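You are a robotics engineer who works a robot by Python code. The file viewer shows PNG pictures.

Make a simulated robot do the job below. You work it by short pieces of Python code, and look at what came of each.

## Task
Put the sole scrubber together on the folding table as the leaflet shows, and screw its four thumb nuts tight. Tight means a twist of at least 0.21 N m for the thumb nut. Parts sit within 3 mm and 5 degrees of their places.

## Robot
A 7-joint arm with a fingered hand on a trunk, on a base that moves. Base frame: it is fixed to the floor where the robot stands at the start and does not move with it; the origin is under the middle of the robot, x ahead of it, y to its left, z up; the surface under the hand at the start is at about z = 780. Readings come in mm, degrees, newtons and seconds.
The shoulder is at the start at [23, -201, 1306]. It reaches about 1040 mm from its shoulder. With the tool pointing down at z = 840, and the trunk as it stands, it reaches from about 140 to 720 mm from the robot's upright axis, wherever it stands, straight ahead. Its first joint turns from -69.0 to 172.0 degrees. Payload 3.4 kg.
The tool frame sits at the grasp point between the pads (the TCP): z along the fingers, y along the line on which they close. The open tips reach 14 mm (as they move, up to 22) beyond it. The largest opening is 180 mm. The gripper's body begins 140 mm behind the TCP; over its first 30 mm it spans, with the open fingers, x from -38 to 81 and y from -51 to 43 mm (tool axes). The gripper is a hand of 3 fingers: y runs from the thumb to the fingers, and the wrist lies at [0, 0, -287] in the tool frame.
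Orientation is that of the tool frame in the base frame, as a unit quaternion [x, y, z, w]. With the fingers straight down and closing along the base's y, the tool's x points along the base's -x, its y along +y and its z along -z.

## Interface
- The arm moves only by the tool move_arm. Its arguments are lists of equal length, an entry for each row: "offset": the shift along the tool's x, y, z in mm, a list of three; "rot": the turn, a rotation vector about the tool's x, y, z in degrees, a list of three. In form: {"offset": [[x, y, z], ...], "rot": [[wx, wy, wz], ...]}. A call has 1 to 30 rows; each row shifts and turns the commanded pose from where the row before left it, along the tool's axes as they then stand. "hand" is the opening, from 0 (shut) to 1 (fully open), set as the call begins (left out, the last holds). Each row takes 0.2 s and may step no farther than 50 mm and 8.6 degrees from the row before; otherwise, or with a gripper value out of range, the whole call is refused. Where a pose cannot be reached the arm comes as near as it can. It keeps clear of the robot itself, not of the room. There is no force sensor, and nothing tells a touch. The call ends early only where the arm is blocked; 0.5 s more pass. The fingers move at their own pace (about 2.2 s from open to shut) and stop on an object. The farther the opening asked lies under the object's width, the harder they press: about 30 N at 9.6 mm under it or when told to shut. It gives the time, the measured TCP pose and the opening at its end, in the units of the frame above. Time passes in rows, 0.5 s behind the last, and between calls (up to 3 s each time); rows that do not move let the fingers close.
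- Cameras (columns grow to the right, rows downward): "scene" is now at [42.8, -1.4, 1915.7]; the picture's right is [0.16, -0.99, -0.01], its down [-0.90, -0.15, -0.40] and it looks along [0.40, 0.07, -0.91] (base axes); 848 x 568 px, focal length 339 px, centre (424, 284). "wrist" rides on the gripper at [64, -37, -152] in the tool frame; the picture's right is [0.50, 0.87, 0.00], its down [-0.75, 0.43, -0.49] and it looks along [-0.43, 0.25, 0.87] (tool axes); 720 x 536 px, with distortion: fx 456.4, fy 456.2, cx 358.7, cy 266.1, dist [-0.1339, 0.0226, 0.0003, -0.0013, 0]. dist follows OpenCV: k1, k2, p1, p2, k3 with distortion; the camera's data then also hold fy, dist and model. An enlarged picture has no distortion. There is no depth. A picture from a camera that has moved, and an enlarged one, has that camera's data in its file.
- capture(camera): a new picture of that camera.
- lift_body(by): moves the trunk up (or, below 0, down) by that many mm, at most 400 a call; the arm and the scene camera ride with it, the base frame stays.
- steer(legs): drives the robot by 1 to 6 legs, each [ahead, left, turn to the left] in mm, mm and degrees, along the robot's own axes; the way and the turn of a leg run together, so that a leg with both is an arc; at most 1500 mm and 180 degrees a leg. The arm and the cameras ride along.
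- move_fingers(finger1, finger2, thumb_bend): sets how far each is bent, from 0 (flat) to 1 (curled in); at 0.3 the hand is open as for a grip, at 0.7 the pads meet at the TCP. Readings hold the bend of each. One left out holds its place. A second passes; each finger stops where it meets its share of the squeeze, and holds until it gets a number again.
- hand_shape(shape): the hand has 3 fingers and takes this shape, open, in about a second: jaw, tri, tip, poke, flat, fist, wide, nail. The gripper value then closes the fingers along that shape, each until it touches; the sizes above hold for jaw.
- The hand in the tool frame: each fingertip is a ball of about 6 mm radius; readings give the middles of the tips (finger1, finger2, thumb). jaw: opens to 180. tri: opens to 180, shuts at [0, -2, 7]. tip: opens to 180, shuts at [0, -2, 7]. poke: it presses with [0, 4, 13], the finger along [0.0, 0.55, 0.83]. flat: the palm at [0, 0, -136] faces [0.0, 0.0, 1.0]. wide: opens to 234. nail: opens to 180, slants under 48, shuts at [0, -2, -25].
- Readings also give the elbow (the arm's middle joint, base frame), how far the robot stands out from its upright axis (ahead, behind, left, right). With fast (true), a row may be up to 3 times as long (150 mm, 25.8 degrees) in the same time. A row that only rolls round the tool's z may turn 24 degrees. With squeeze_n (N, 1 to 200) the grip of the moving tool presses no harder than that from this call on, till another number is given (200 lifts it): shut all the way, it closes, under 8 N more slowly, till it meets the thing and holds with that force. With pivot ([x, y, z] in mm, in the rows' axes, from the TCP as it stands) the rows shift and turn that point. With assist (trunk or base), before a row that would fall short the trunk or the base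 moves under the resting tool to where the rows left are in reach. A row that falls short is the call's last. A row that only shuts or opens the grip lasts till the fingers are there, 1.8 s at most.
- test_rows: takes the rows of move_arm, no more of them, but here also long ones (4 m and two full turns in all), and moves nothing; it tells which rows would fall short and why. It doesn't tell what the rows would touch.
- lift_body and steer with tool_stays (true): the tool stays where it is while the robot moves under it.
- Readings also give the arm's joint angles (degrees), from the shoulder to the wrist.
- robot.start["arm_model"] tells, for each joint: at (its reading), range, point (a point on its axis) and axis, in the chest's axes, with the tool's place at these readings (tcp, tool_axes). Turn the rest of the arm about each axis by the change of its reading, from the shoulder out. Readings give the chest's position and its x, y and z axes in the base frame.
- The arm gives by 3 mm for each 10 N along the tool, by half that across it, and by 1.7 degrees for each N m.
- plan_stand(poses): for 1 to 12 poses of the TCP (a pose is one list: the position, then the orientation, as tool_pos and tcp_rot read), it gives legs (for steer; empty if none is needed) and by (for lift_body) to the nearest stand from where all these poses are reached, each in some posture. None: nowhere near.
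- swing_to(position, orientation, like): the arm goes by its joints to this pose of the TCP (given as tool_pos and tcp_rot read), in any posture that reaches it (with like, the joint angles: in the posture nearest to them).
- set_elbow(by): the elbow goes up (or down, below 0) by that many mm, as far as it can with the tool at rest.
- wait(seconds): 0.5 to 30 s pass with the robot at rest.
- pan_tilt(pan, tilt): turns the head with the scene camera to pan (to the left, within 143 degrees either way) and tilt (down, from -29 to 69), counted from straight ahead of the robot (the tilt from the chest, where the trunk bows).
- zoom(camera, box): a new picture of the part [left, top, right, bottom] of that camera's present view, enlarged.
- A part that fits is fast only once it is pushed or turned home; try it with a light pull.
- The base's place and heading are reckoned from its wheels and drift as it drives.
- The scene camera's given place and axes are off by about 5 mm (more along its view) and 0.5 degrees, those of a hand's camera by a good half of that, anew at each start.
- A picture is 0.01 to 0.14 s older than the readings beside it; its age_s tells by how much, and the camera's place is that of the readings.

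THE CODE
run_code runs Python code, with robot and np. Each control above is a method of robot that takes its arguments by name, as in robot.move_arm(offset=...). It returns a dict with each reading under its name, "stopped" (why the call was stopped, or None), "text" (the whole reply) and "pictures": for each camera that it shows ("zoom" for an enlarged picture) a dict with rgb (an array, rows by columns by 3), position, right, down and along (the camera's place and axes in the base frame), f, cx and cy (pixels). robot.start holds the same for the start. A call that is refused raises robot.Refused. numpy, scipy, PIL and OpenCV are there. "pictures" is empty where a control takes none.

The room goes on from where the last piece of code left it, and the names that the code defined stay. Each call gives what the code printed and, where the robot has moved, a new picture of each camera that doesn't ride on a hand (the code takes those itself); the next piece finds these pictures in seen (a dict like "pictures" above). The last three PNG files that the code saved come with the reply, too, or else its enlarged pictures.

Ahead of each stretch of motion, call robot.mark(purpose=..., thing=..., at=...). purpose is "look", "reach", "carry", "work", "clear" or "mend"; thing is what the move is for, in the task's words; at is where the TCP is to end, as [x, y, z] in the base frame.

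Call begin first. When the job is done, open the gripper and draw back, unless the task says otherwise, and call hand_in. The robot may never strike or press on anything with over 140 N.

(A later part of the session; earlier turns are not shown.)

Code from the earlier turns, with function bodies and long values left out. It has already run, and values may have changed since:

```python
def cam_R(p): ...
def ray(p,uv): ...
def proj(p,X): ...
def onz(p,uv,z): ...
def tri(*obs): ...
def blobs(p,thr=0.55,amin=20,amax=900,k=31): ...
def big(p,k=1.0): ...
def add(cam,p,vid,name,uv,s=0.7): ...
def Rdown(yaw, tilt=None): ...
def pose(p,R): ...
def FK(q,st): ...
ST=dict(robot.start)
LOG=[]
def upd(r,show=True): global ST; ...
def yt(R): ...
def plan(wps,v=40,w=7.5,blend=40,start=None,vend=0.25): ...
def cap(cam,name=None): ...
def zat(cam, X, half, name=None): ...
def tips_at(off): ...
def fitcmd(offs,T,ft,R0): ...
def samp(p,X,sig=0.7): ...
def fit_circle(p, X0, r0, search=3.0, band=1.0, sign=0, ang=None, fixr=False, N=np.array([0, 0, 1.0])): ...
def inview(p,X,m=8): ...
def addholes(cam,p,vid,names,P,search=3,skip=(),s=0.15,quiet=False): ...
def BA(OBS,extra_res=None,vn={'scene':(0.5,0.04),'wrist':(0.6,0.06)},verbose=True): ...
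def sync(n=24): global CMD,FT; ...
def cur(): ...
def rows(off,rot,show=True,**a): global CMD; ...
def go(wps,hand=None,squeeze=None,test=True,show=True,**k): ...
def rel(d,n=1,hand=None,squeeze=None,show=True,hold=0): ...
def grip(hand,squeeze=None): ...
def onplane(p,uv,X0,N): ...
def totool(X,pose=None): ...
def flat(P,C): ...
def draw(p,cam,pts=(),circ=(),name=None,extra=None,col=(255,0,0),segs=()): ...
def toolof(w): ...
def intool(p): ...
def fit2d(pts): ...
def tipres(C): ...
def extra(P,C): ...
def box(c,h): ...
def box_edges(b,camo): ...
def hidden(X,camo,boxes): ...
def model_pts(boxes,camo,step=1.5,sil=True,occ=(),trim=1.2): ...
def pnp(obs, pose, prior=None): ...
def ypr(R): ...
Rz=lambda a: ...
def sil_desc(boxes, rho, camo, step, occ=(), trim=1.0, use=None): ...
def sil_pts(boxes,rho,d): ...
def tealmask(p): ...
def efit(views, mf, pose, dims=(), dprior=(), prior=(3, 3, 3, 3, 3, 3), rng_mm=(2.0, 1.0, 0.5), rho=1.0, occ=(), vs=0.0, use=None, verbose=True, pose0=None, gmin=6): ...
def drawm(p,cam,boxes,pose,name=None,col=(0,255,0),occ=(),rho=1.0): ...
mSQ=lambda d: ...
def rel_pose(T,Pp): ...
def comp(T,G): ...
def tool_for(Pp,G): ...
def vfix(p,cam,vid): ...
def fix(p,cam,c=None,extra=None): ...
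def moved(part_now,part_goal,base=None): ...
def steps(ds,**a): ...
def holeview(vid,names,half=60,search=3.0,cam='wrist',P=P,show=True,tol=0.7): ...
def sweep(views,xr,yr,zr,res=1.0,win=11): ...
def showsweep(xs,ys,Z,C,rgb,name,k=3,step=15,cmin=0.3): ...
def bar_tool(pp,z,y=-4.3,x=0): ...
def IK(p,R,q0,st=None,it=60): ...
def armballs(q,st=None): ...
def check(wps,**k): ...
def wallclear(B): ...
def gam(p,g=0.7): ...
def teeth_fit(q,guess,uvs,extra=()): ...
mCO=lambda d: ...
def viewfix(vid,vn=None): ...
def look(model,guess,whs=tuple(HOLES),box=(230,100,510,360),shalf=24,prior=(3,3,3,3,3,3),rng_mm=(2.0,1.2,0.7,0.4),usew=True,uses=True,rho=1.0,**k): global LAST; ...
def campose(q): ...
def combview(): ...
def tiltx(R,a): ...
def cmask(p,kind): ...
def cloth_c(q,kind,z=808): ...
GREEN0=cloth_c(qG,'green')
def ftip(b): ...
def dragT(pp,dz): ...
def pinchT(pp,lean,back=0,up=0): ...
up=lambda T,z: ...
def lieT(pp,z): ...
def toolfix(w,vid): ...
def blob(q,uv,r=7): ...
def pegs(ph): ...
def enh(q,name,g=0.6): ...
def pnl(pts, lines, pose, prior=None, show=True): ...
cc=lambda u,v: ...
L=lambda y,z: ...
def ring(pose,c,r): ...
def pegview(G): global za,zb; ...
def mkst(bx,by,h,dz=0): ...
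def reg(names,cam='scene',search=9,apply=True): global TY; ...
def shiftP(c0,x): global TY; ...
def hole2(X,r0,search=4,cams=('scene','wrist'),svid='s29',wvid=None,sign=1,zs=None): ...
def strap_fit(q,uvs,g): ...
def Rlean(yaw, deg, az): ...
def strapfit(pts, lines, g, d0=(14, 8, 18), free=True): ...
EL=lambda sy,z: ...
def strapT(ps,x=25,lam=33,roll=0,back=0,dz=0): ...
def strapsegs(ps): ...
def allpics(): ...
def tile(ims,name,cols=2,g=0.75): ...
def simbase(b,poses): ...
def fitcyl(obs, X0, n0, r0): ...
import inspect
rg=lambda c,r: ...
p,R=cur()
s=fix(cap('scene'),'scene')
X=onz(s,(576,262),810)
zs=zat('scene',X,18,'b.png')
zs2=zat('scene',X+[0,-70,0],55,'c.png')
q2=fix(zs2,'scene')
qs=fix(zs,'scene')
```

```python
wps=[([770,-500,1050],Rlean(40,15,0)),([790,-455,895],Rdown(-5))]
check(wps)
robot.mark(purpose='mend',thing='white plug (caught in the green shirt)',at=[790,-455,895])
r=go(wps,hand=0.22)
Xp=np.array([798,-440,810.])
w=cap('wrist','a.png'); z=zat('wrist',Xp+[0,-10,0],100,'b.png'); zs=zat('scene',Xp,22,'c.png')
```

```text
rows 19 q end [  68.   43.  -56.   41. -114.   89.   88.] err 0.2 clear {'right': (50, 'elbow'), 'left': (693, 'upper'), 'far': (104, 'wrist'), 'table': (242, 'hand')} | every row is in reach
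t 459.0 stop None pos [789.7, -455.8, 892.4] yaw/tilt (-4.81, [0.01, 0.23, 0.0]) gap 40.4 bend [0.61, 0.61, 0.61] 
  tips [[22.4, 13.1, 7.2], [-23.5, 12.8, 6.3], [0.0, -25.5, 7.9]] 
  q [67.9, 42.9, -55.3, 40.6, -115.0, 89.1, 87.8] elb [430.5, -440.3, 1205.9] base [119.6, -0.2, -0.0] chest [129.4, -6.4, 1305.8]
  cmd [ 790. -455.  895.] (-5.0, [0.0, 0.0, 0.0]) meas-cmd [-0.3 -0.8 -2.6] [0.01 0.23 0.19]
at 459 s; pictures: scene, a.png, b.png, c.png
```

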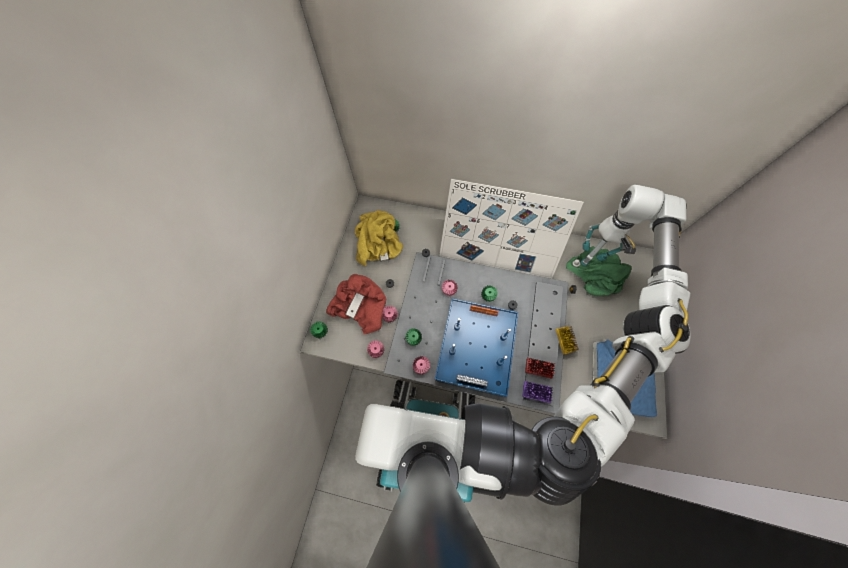

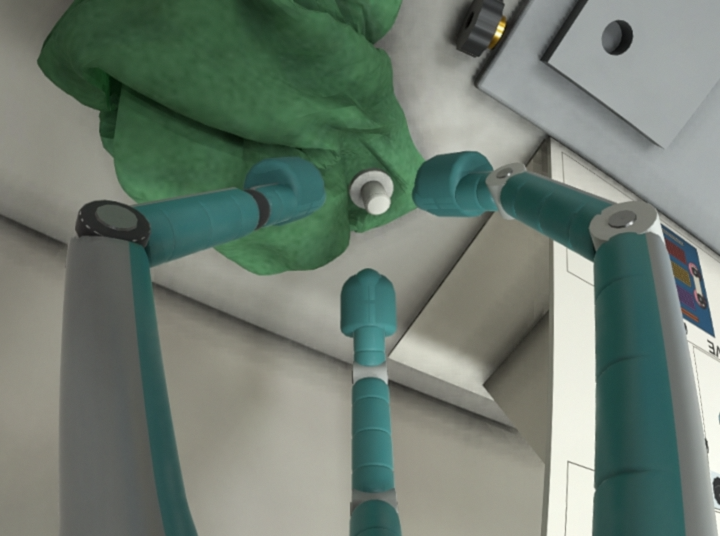

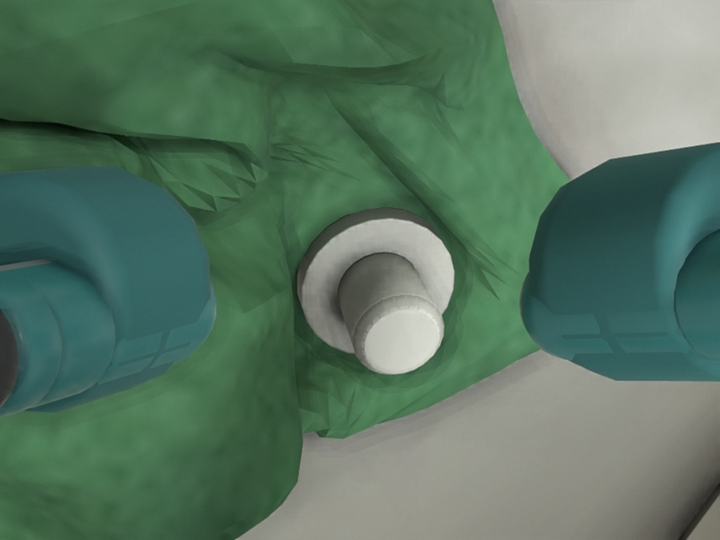

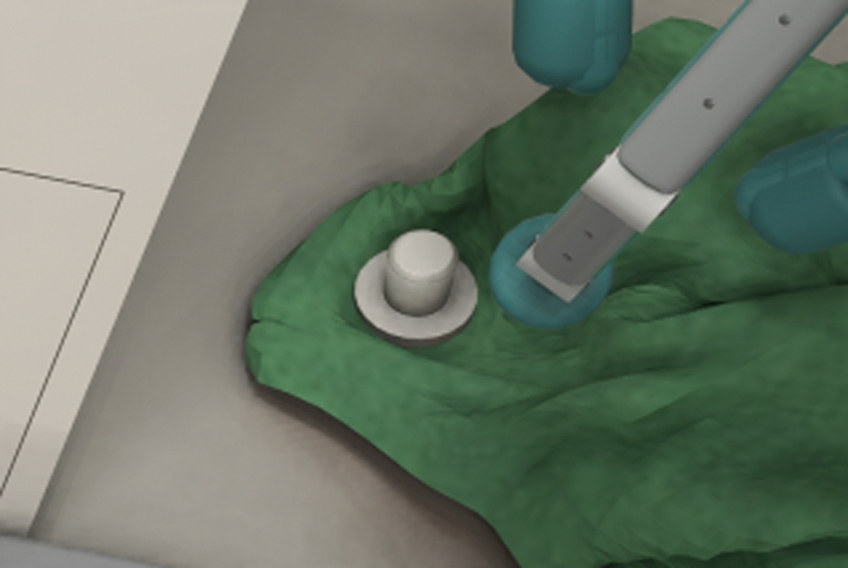

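```python
q=fix(z,'wrist'); qs=fix(zs,'scene')
Xf,res=tri((q,(378,288)),(qs,(416,292))); Xk,res2=tri((q,(401,340)),(qs,(423,255))); print(Xf,res,Xk,res2,np.linalg.norm(Xk-Xf))
N=(Xk-Xf)/np.linalg.norm(Xk-Xf); print(N)
def ringN(c,r,N,n=60):
    e1=np.cross([0,1,0.01],N); e1/=np.linalg.norm(e1); e2=np.cross(N,e1); a=np.linspace(0,2*np.pi,n); return c+r*(np.cos(a)[:,None]*e1+np.sin(a)[:,None]*e2)
segs=[ringN(Xf,13.5,N),ringN(Xf-3*N,13.5,N),ringN(Xf,7.1,N),ringN(Xk,5.8,N),ringN(Xk-1.5*N,7.1,N)]
draw(q,None,segs=segs,name='b.png'); draw(qs,None,segs=segs,name='c.png')
for uq,us in (((268,172),(605,305)),((330,435),(380,187)),((300,430),(440,190))): print(tri((q,uq),(qs,us)))
```

```text
[ 803.09 -443.66  796.44] [0.25, 0.25] [ 804.59 -439.45  811.17] [0.11, 0.11] 15.3999989495563
[0.1  0.27 0.96]
(array([ 784.11, -470.75,  833.16]), [1.55, 1.55])
(array([ 833.42, -438.27,  789.75]), [0.16, 0.16])
(array([ 827.81, -446.4 ,  803.45]), [0.89, 0.89])
at 459 s; pictures: b.png, c.png
```

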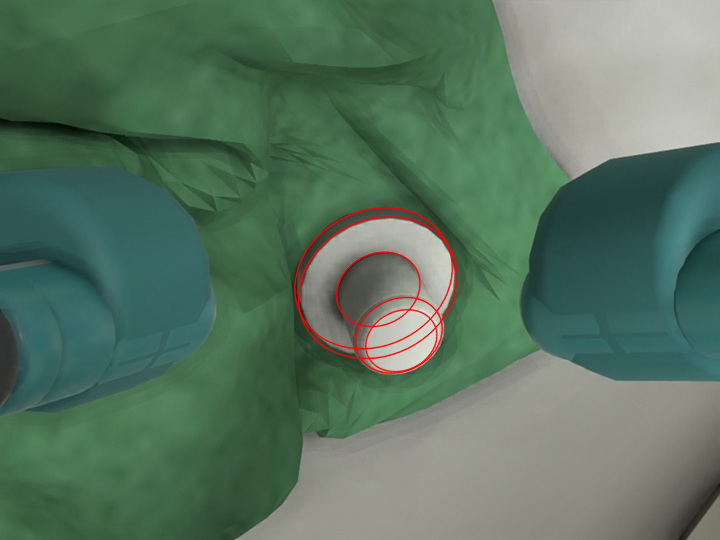

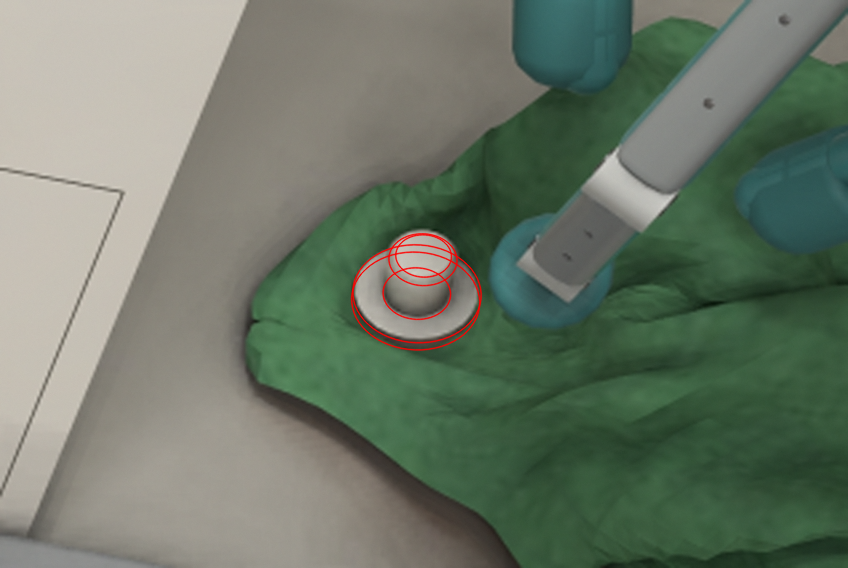

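```python
wps=[([803,-444,850],Rdown(50)),([803,-444,824],Rdown(50))]
check(wps,v=25)
robot.mark(purpose='mend',thing='white plug (caught in the green shirt)',at=[803,-444,824])
r=go(wps,hand=0.16,v=25,blend=15)
z=zat('wrist',Xk,100,'b.png'); zs=zat('scene',Xk,22,'c.png')
```

```text
rows 11 q end [  66.   36.  -58.   28. -114.   81.   28.] err 0.1 clear {'right': (194, 'wrist'), 'left': (680, 'upper'), 'far': (89, 'wrist'), 'table': (170, 'hand')} | every row is in reach
t 461.8 stop None pos [802.4, -443.6, 822.1] yaw/tilt (49.95, [0.16, 0.2, 0.0]) gap 28.9 bend [0.64, 0.64, 0.64] 
  tips [[17.7, 10.2, 7.0], [-17.2, 10.2, 7.1], [0.4, -20.4, 7.1]] 
  q [66.8, 35.9, -58.5, 27.2, -113.7, 80.3, 28.1] elb [453.8, -405.5, 1186.6] base [119.6, -0.2, -0.0] chest [129.5, -6.0, 1305.8]
  cmd [ 803. -444.  824.] (50.0, [0.0, 0.0, 0.0]) meas-cmd [-0.6  0.4 -1.9] [ 0.16  0.2  -0.05]
at 462 s; pictures: scene, b.png, c.png
```

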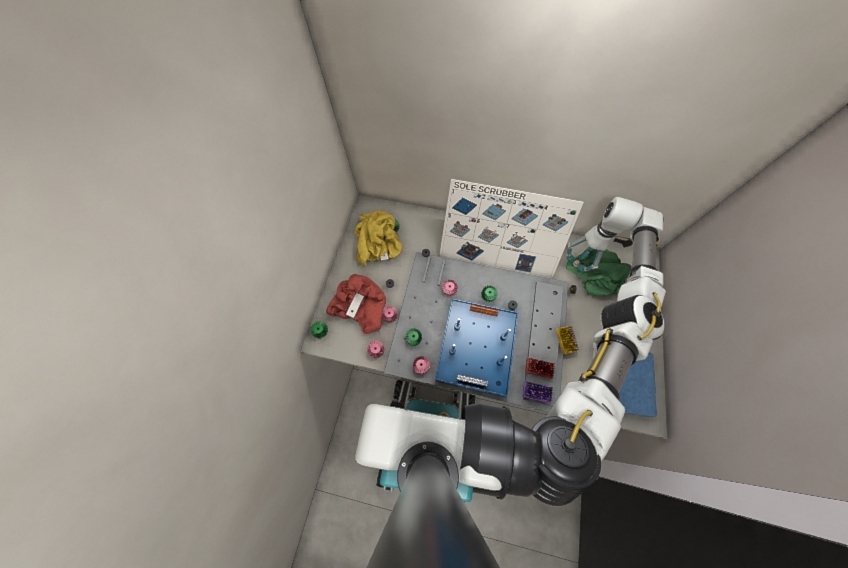

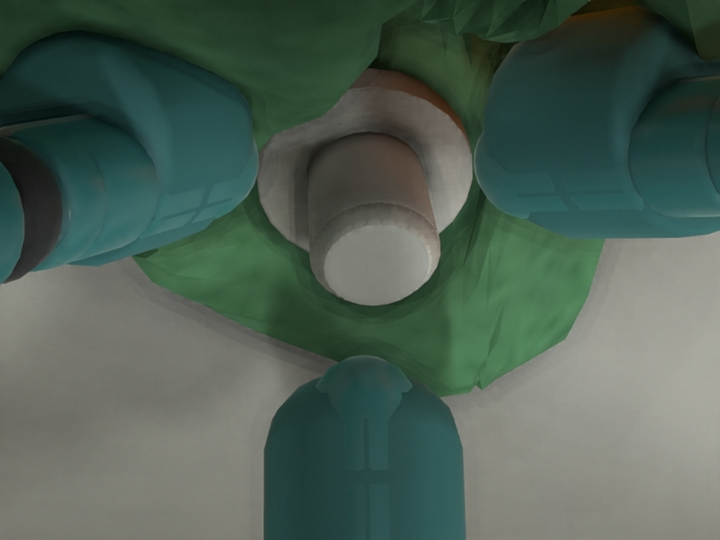

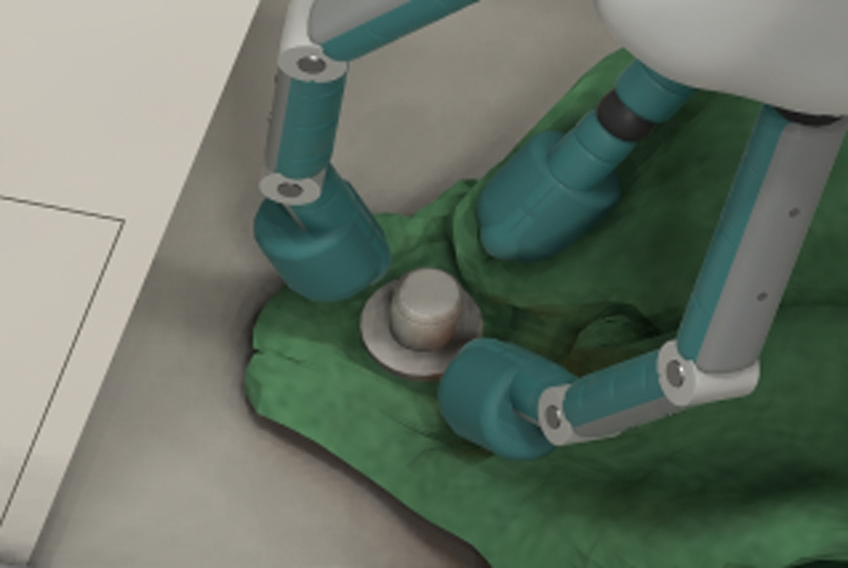

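```python
q=fix(z,'wrist'); qs=fix(zs,'scene'); pT,RT=toolof(cap('wrist'))
Xf,res=tri((q,(366,175)),(qs,(422,328))); Xk,res2=tri((q,(377,263)),(qs,(430,293))); print(Xf,res,Xk,res2,np.linalg.norm(Xk-Xf),pT)
N=(Xk-Xf)/np.linalg.norm(Xk-Xf); print(N)
tips=[pT+RT.apply(t) for t in ST['fingertips']]
segs=[ringN(Xf,13.3,N),ringN(Xf-3*N,13.3,N),ringN(Xf,7.1,N),ringN(Xk,5.8,N),ringN(Xk-1.5*N,7.1,N)]
draw(q,None,segs=segs,circ=[(t,6) for t in tips],name='b.png'); draw(qs,None,segs=segs,circ=[(t,6) for t in tips],name='c.png');
```

```text
[ 802.24 -444.8   795.9 ] [0.38, 0.38] [ 802.33 -440.5   811.7 ] [0.17, 0.17] 16.371255047159096 [ 803.37 -442.84  821.64]
[0.01 0.26 0.96]
at 462 s; pictures: b.png, c.png
```

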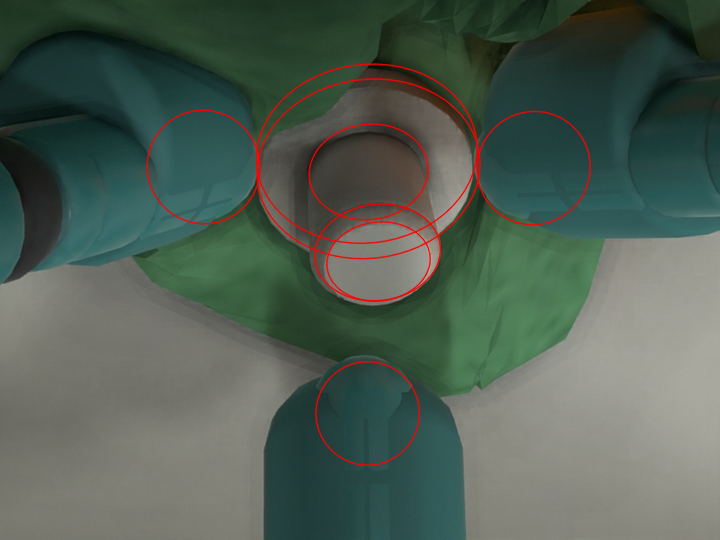

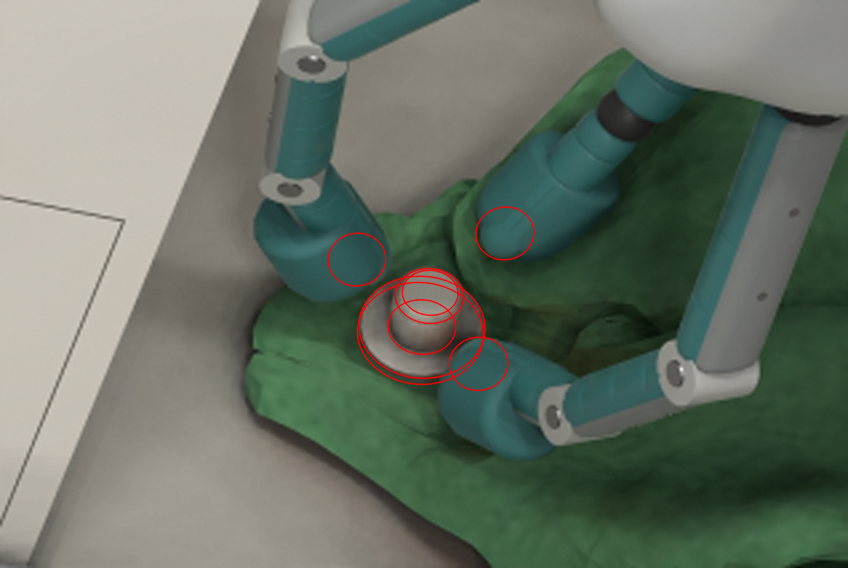

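```python
wps=[([802.5,-443.5,832],Rdown(60)),([802.5,-443.5,830],Rdown(90)),([802.3,-443.5,812],Rdown(90))]
check(wps,v=14,w=8)
robot.mark(purpose='mend',thing='white plug (caught in the green shirt)',at=[802,-443,812])
r=go(wps,hand=0.125,v=14,w=8,blend=6)
z=zat('wrist',Xk,100,'b.png'); zs=zat('scene',Xk,22,'c.png')
```

```text
rows 8 q end [  67.   35.  -60.   25. -113.   79.  -13.] err 0.1 clear {'right': (206, 'wrist'), 'left': (678, 'upper'), 'far': (68, 'cam'), 'table': (158, 'hand')} | every row is in reach
t 464.9 stop None pos [800.9, -443.9, 811.7] yaw/tilt (90.0, [-0.08, 0.24, 0.0]) gap 22.8 bend [0.65, 0.65, 0.65] 
  tips [[14.4, 9.1, 7.4], [-15.0, 7.2, 7.1], [0.0, -17.2, 7.3]] 
  q [66.5, 35.5, -60.4, 26.2, -112.2, 78.9, -12.0] elb [453.1, -400.6, 1184.4] base [119.6, -0.2, -0.0] chest [129.5, -6.0, 1305.8]
  cmd [ 802.3 -443.5  812. ] (90.0, [0.0, 0.0, 0.0]) meas-cmd [-1.4 -0.4 -0.3] [-0.08  0.24  0.  ]
at 466 s; pictures: scene, b.png, c.png
```

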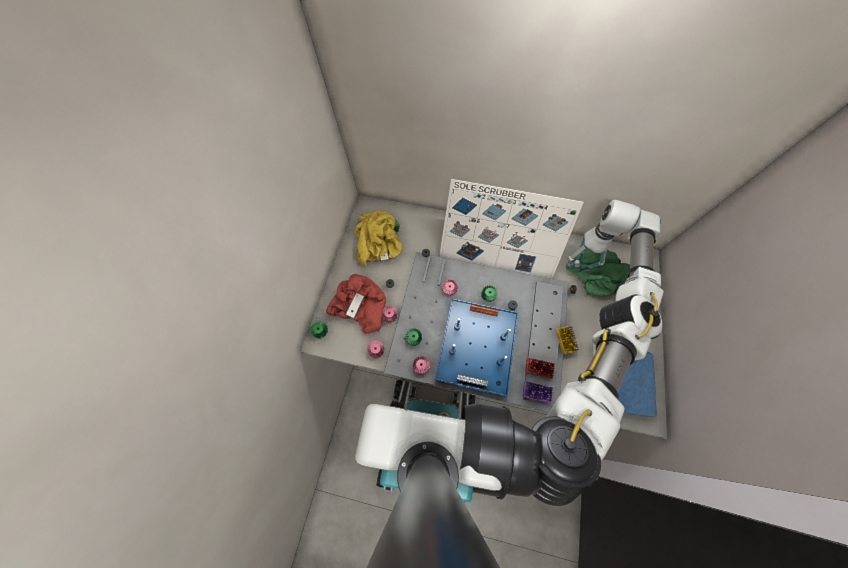

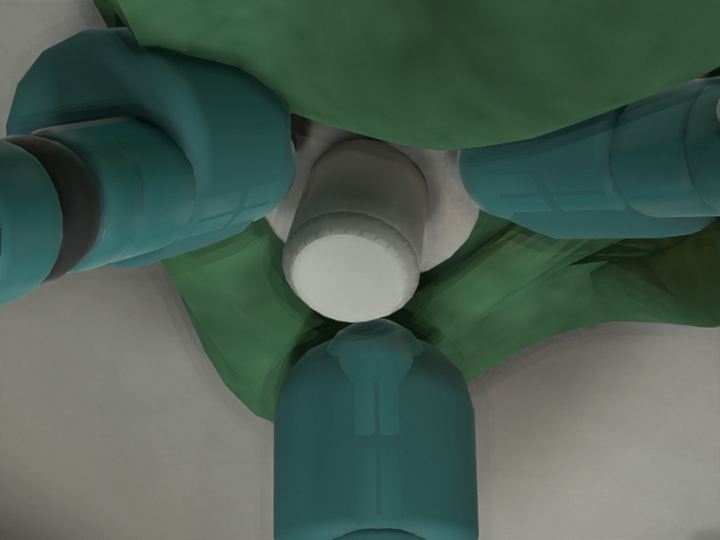

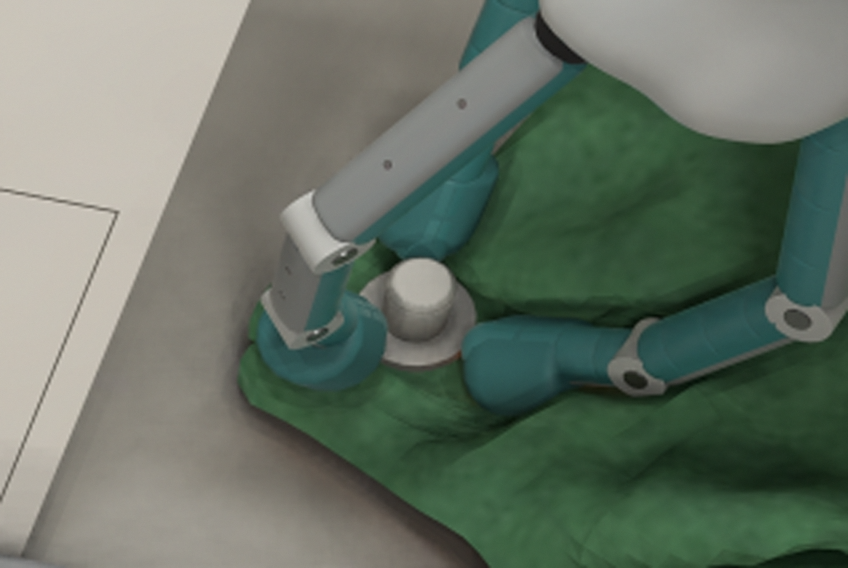

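```python
r=rel([0.3,0.5,-3.5],1,show=False)
r=rel([0,0,0],1,hand=0.035,squeeze=15,hold=5)
z=zat('wrist',Xk,100,'b.png'); zs=zat('scene',Xk,22,'c.png')
```

```text
t 471.7 stop None pos [801.3, -443.3, 808.0] yaw/tilt (89.84, [-0.08, 0.41, 0.0]) gap 14.1 bend [0.66, 0.68, 0.67] 
  tips [[12.4, 8.5, 8.0], [-9.0, 6.6, 7.3], [0.3, -12.3, 6.8]] 
  q [66.3, 35.3, -60.4, 25.7, -112.2, 78.6, -12.2] elb [452.9, -399.5, 1185.3] base [119.6, -0.2, -0.0] chest [129.5, -5.9, 1305.8]
  cmd [ 802.6 -443.   808.5] (90.0, [0.0, 0.0, 0.0]) meas-cmd [-1.3 -0.3 -0.5] [-0.08  0.41 -0.16]
at 473 s; pictures: scene, b.png, c.png
```

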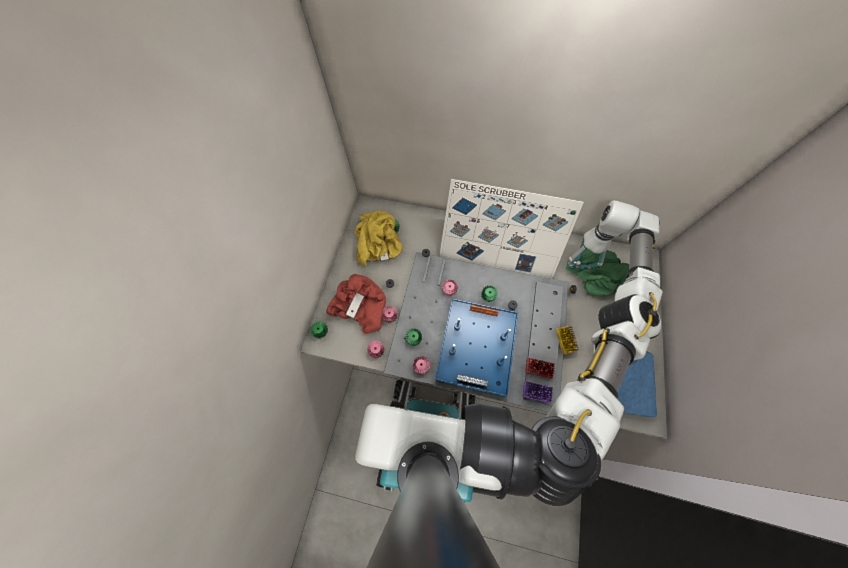

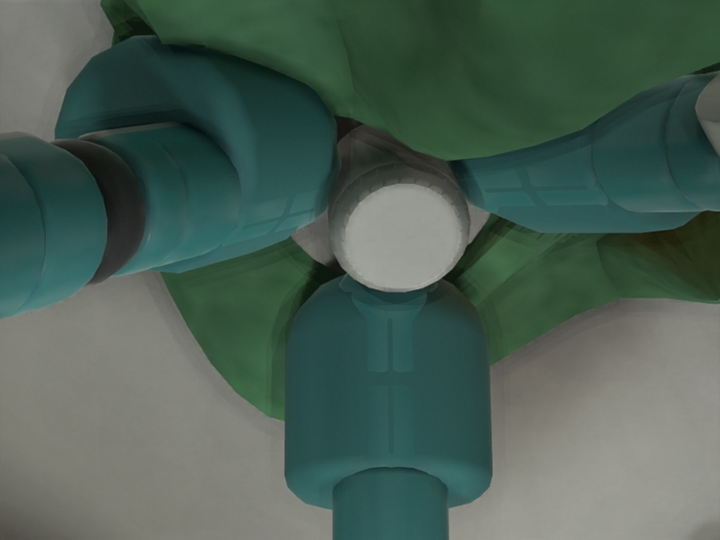

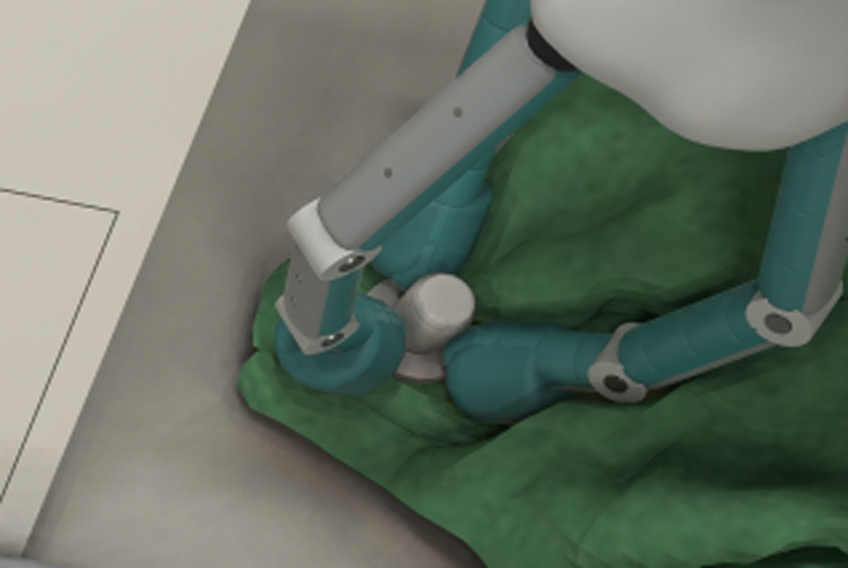

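```python
wps=[([800,-450,850],Rdown(90)),([755,-595,1090],Rdown(70))]
check(wps,v=28)
robot.mark(purpose='mend',thing='green shirt (back to its place, with the white plug)',at=[755,-595,1090])
r=go(wps,v=28)
p,R=cur(); w=cap('wrist','a.png'); z=zat('wrist',p+R.apply([0,0,10]),70,'b.png'); zs=zat('scene',p-[0,0,150],90,'c.png')
```

```text
rows 14 q end [  90.   49.  -60.   27. -117.  102.   -6.] err 0.1 clear {'right': (54, 'wrist'), 'left': (680, 'upper'), 'far': (71, 'cam'), 'table': (167, 'hand')} | every row is in reach
t 476.4 stop None pos [755.3, -595.0, 1089.4] yaw/tilt (70.21, [-0.2, 0.28, 0.0]) gap 13.8 bend [0.66, 0.68, 0.67] 
  tips [[12.4, 8.5, 8.0], [-8.1, 7.2, 7.2], [0.3, -12.3, 6.8]] 
  q [90.9, 49.2, -62.2, 26.7, -115.8, 102.2, -5.4] elb [420.0, -471.5, 1319.1] base [119.6, -0.2, -0.0] chest [130.8, -6.7, 1304.2]
  cmd [ 755. -595. 1090.] (70.0, [0.0, 0.0, 0.0]) meas-cmd [ 0.3  0.  -0.6] [-0.2   0.28  0.21]
at 478 s; pictures: scene, a.png, b.png, c.png
```

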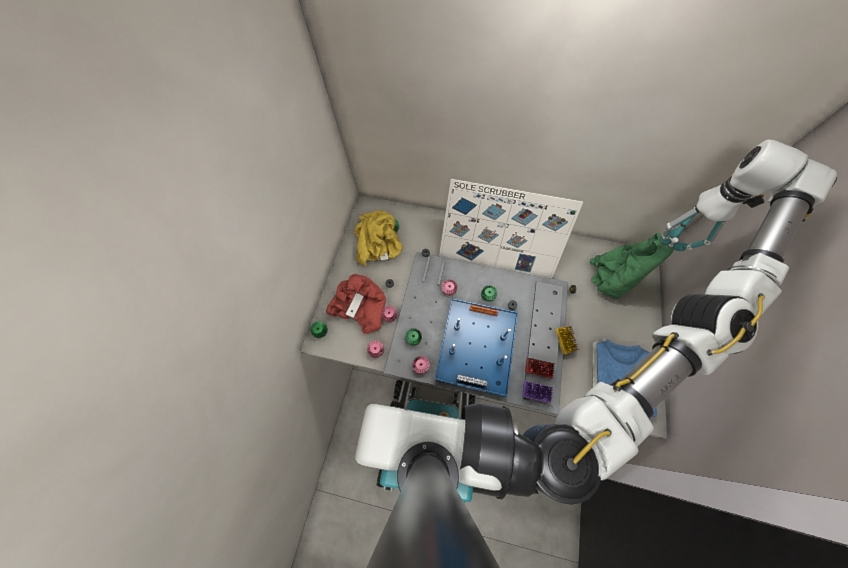

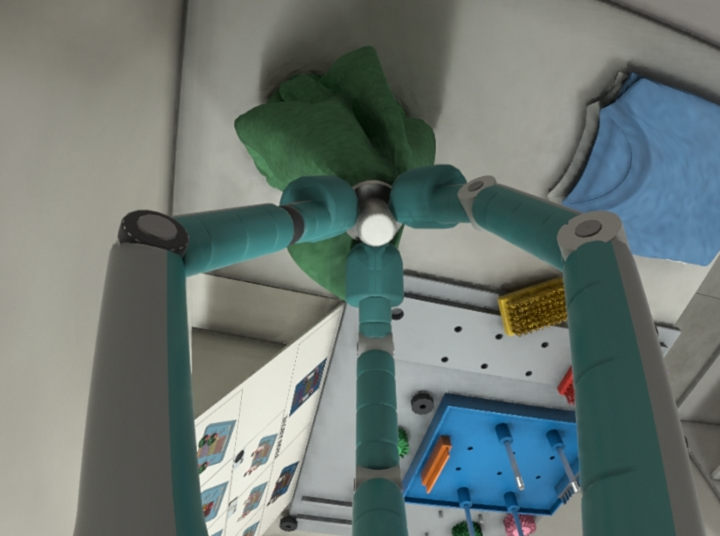

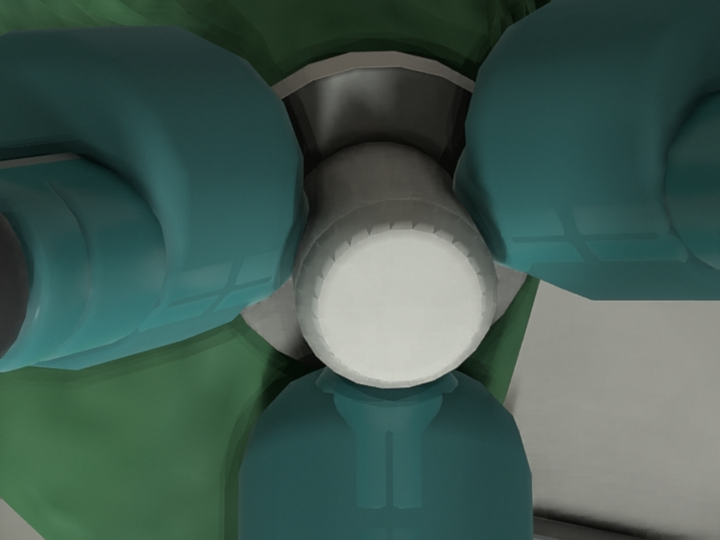

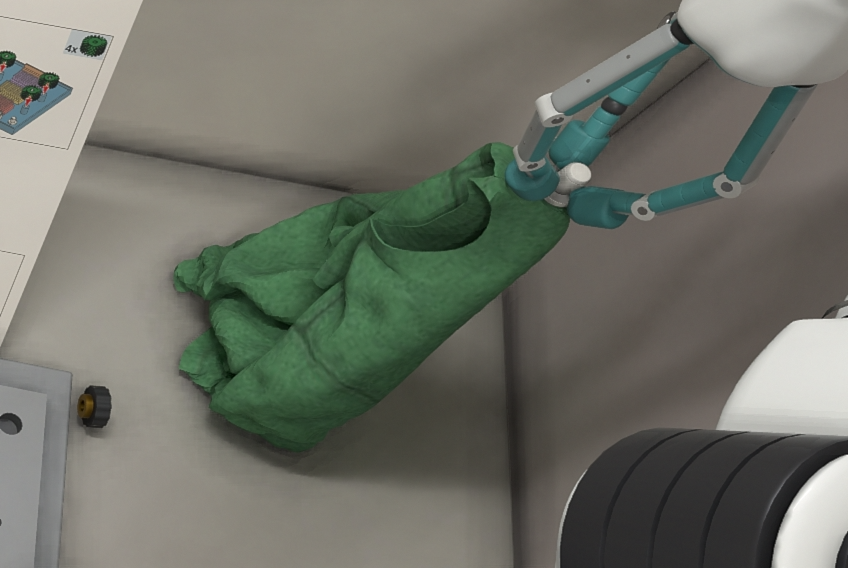

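```python
wps=[([750,-615,930],Rdown(70)),([680,-590,850],Rdown(70)),([625,-550,822],Rdown(70)),([598,-535,814],Rdown(70))]
check(wps,v=25)
robot.mark(purpose='mend',thing='green shirt (back to its place, with the white plug)',at=[598,-535,814])
r=go(wps,v=25,blend=25)
p,R=cur(); w=cap('wrist','a.png'); z=zat('wrist',p+R.apply([0,-20,20]),140,'b.png'); zs=zat('scene',p+[70,-20,0],60,'c.png'); print(cloth_c(fix(zs,'scene'),'green'))
```

```text
rows 18 q end [ 44.  73. -59.  74. -99.  73.  19.] err 0.1 clear {'right': (39, 'wrist'), 'left': (700, 'upper'), 'far': (126, 'wrist'), 'table': (159, 'hand')} | every row is in reach
t 483.2 stop None pos [595.6, -534.4, 815.2] yaw/tilt (70.21, [0.0, 0.0, 0.0]) gap 13.9 bend [0.66, 0.69, 0.67] 
  tips [[14.0, 7.2, 7.6], [-6.9, 8.2, 5.9], [-0.1, -10.3, 5.8]] 
  q [42.6, 72.5, -56.8, 74.6, -99.7, 73.7, 19.4] elb [255.1, -559.3, 1211.1] base [119.6, -0.2, -0.0] chest [126.7, -7.6, 1305.1]
  cmd [ 598. -535.  814.] (70.0, [0.0, 0.0, 0.0]) meas-cmd [-2.4  0.6  1.2] [ 0.   -0.    0.21]
(array([ 745.68, -563.23,  808.  ]), array([ 628.42, -656.72,  808.  ]), array([ 836.48, -487.16,  808.  ]))
at 484 s; pictures: scene, a.png, b.png, c.png
```

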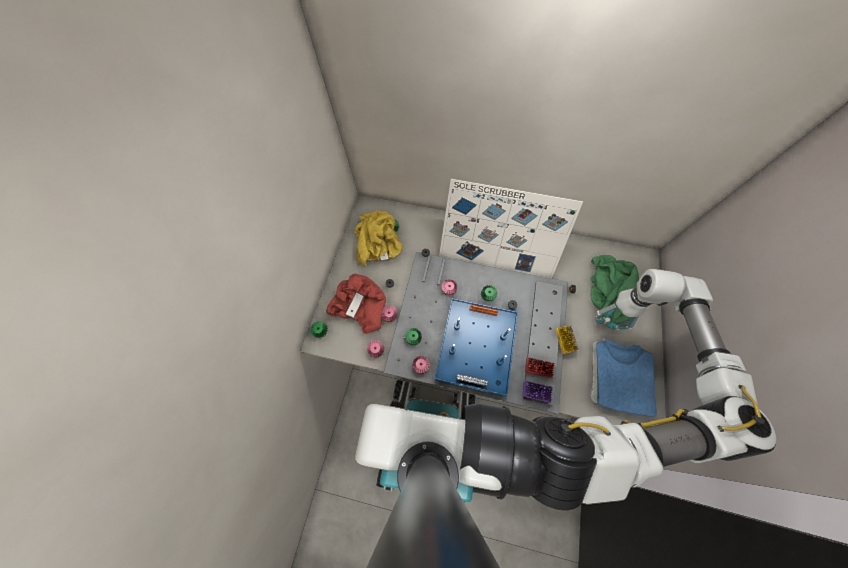

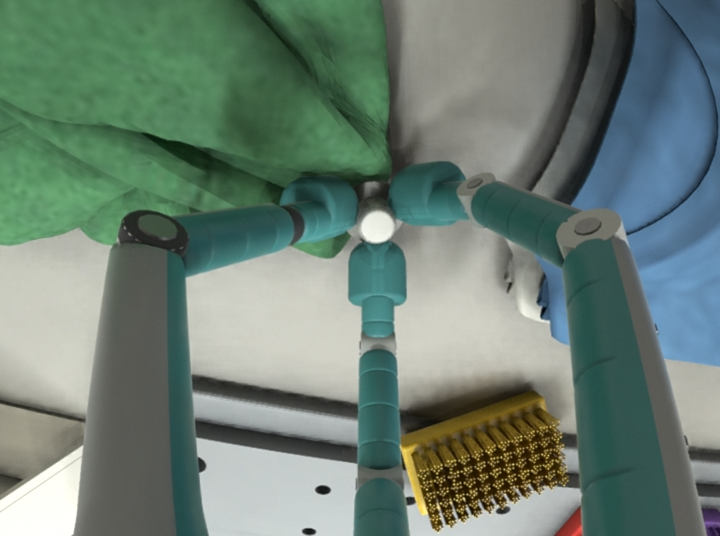

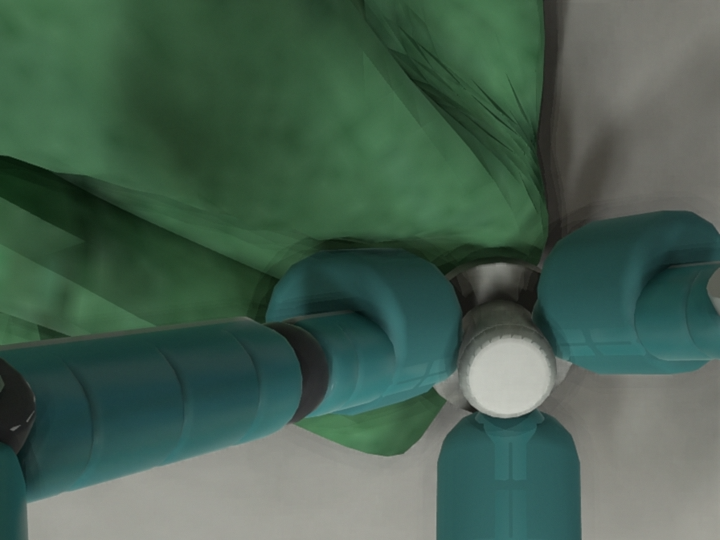

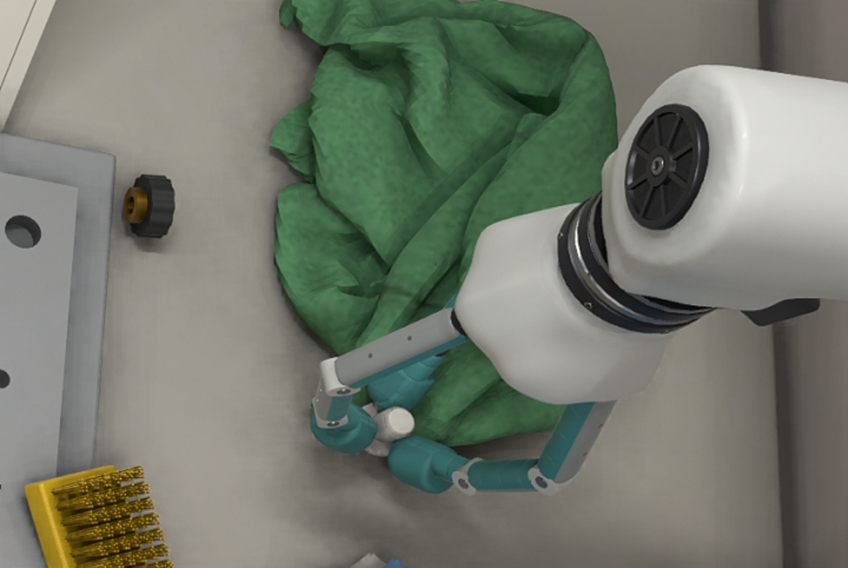

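```python
D=np.array([[b,np.hypot(t[0],t[1]),t[2],i] for s_ in LOG if s_.get('shape','jaw') in('jaw',None) or True for i,(b,t) in enumerate(zip(s_['bend'],s_['fingertips']))])
for lo in np.arange(0.25,1.0,0.04):
    m=(D[:,0]>=lo)&(D[:,0]<lo+0.04)
    if m.any(): print(round(lo,2),m.sum(),D[m,:3].mean(0).round(2))
print(set(s_['shape'] for s_ in LOG))
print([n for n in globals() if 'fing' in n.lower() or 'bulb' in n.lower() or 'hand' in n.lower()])
```

```text
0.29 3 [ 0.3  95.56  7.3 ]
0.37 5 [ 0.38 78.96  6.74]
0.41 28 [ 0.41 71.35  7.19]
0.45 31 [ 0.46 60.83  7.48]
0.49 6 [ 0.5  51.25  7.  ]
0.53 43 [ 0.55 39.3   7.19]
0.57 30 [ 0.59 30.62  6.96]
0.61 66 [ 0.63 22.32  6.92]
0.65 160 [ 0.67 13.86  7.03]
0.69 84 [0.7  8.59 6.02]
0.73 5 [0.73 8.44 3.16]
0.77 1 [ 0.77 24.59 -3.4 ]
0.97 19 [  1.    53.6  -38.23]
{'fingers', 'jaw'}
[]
at 484 s; pictures: none, as the robot has not moved
```

```python
robot.mark(purpose='mend',thing='white plug (strip the green shirt off it)',at=[606,-538,806])
r=rel([0,0,-8.5],2,show=False)
r=rel([0,0,0],1,hand=0.135,hold=3)
p,R=cur(); z=zat('wrist',p+R.apply([0,0,10]),90,'b.png'); zs=zat('scene',p+[0,0,-10],22,'c.png')
```

```text
t 486.6 stop None pos [597.5, -535.0, 806.4] yaw/tilt (70.21, [0.0, 0.0, 0.0]) gap 22.4 bend [0.66, 0.66, 0.65] 
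  tips [[14.5, 9.2, 7.3], [-13.9, 8.0, 7.0], [0.9, -17.7, 7.7]] 
  q [42.2, 71.8, -57.0, 73.5, -99.9, 72.8, 18.9] elb [256.6, -558.5, 1208.6] base [119.6, -0.2, -0.0] chest [126.8, -7.5, 1305.1]
  cmd [ 598.  -535.   805.5] (70.0, [0.0, 0.0, 0.0]) meas-cmd [-0.5  0.   0.9] [ 0.   -0.    0.21]
at 487 s; pictures: scene, b.png, c.png
```

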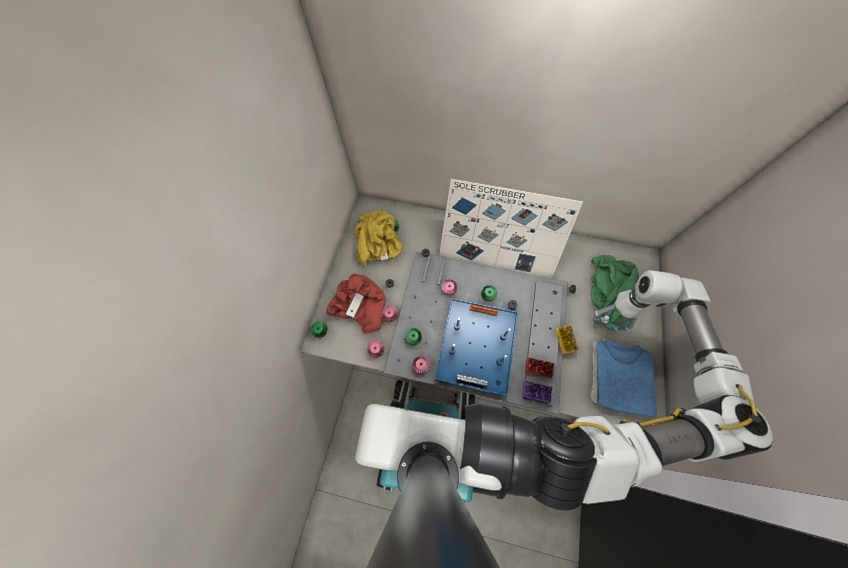

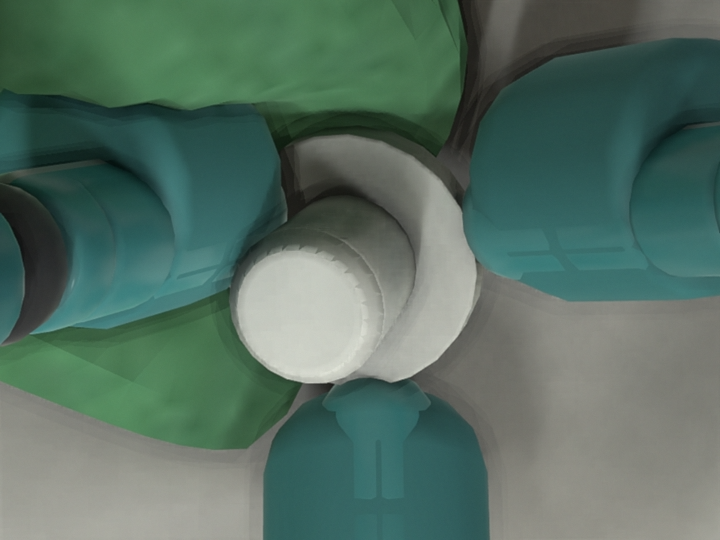

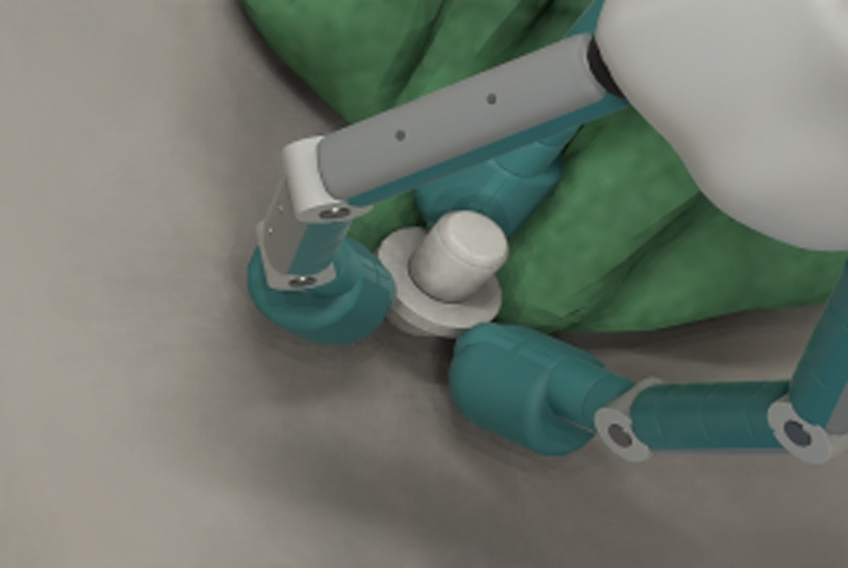

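```python
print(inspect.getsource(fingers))
r=upd(robot.move_fingers(finger1=0.645,finger2=0.645,thumb_bend=0.705))
p,R=cur(); z=zat('wrist',p+R.apply([0,0,10]),90,'b.png'); zs=zat('scene',p+[0,0,-10],22,'c.png')
```

```text
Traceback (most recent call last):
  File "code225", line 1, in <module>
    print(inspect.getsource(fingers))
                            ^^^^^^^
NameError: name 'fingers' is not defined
at 487 s; pictures: none, as the robot has not moved
```

```python
r=upd(robot.move_fingers(finger1=0.645,finger2=0.645,thumb_bend=0.705))
p,R=cur(); z=zat('wrist',p+R.apply([0,0,10]),90,'b.png'); zs=zat('scene',p+[0,0,-10],22,'c.png')
```

```text
t 488.1 stop None pos [597.4, -535.0, 806.7] yaw/tilt (70.21, [0.0, 0.0, 0.0]) gap 10.9 bend [0.65, 0.64, 0.7] 
  tips [[14.5, 8.6, 6.9], [-18.3, 9.5, 7.1], [-0.5, -12.9, 9.6]] 
  q [42.2, 71.8, -57.0, 73.5, -99.9, 72.9, 18.9] elb [256.6, -558.5, 1208.6] base [119.6, -0.2, -0.0] chest [126.7, -7.5, 1305.1]
at 489 s; pictures: scene, b.png, c.png
```

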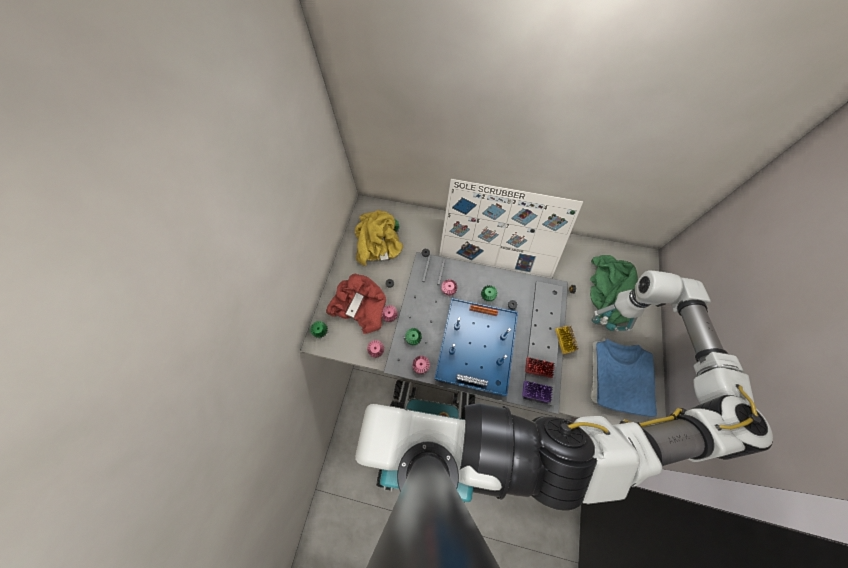

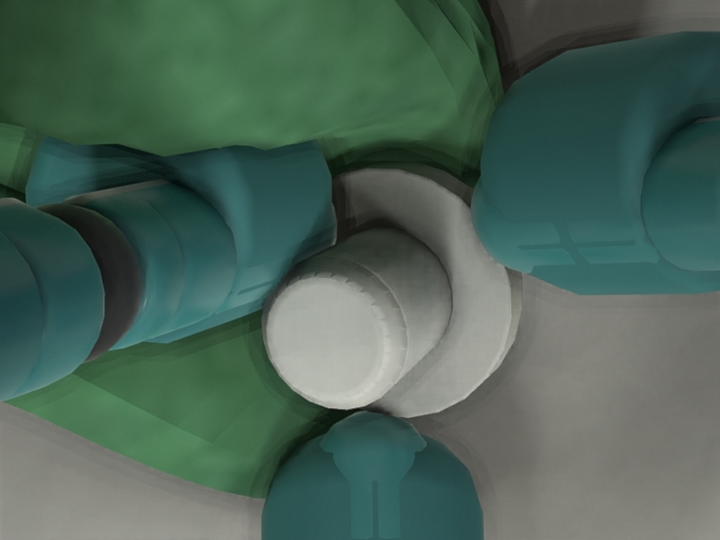

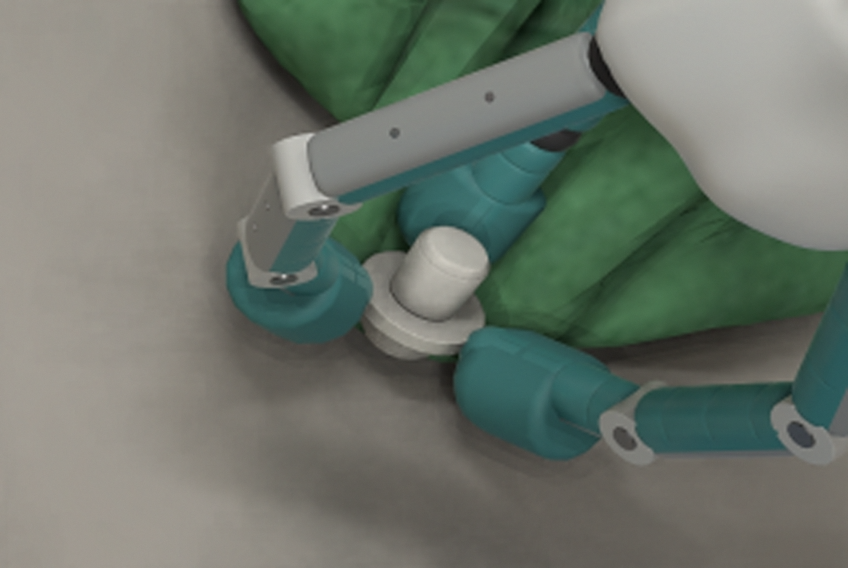

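```python
def plugfit(q,qs,fq,fs,kq,ks,show=True,tool=None):
    Xf,res=tri((q,fq),(qs,fs)); Xk,res2=tri((q,kq),(qs,ks)); N=(Xk-Xf)/np.linalg.norm(Xk-Xf)
    pT,RT=tool or toolof(cap('wrist'))
    print('flange',Xf,res,'knob',Xk,res2,'len',np.linalg.norm(Xk-Xf).round(1),'N',N,'\n in tool',RT.inv().apply(Xf-pT),RT.inv().apply(Xk-pT),'tool',pT)
    tips=[pT+RT.apply(t) for t in ST['fingertips']]
    segs=[ringN(Xf,13.2,N),ringN(Xf-3*N,13.2,N),ringN(Xf,7.1,N),ringN(Xk,5.8,N),ringN(Xk-1.5*N,7.1,N),ringN(Xf-11*N,8,N)]
    draw(q,None,segs=segs,circ=[(t,6) for t in tips],name='b.png'); draw(qs,None,segs=segs,circ=[(t,6) for t in tips],name='c.png')
    return Xf,Xk,N
q=fix(z,'wrist'); qs=fix(zs,'scene')
Xf,Xk,N=plugfit(q,qs,(385,297),(423,298),(325,339),(453,252))
```

```text
flange [ 594.7  -533.76  796.99] [0.48, 0.48] knob [ 600.99 -534.31  809.91] [0.42, 0.42] len 14.4 N [ 0.44 -0.04  0.9 ] 
 in tool [0.1  1.53 9.98] [-1.53 -4.57 -2.94] tool [ 596.17 -534.2   806.97]
at 492 s; pictures: b.png, c.png
```

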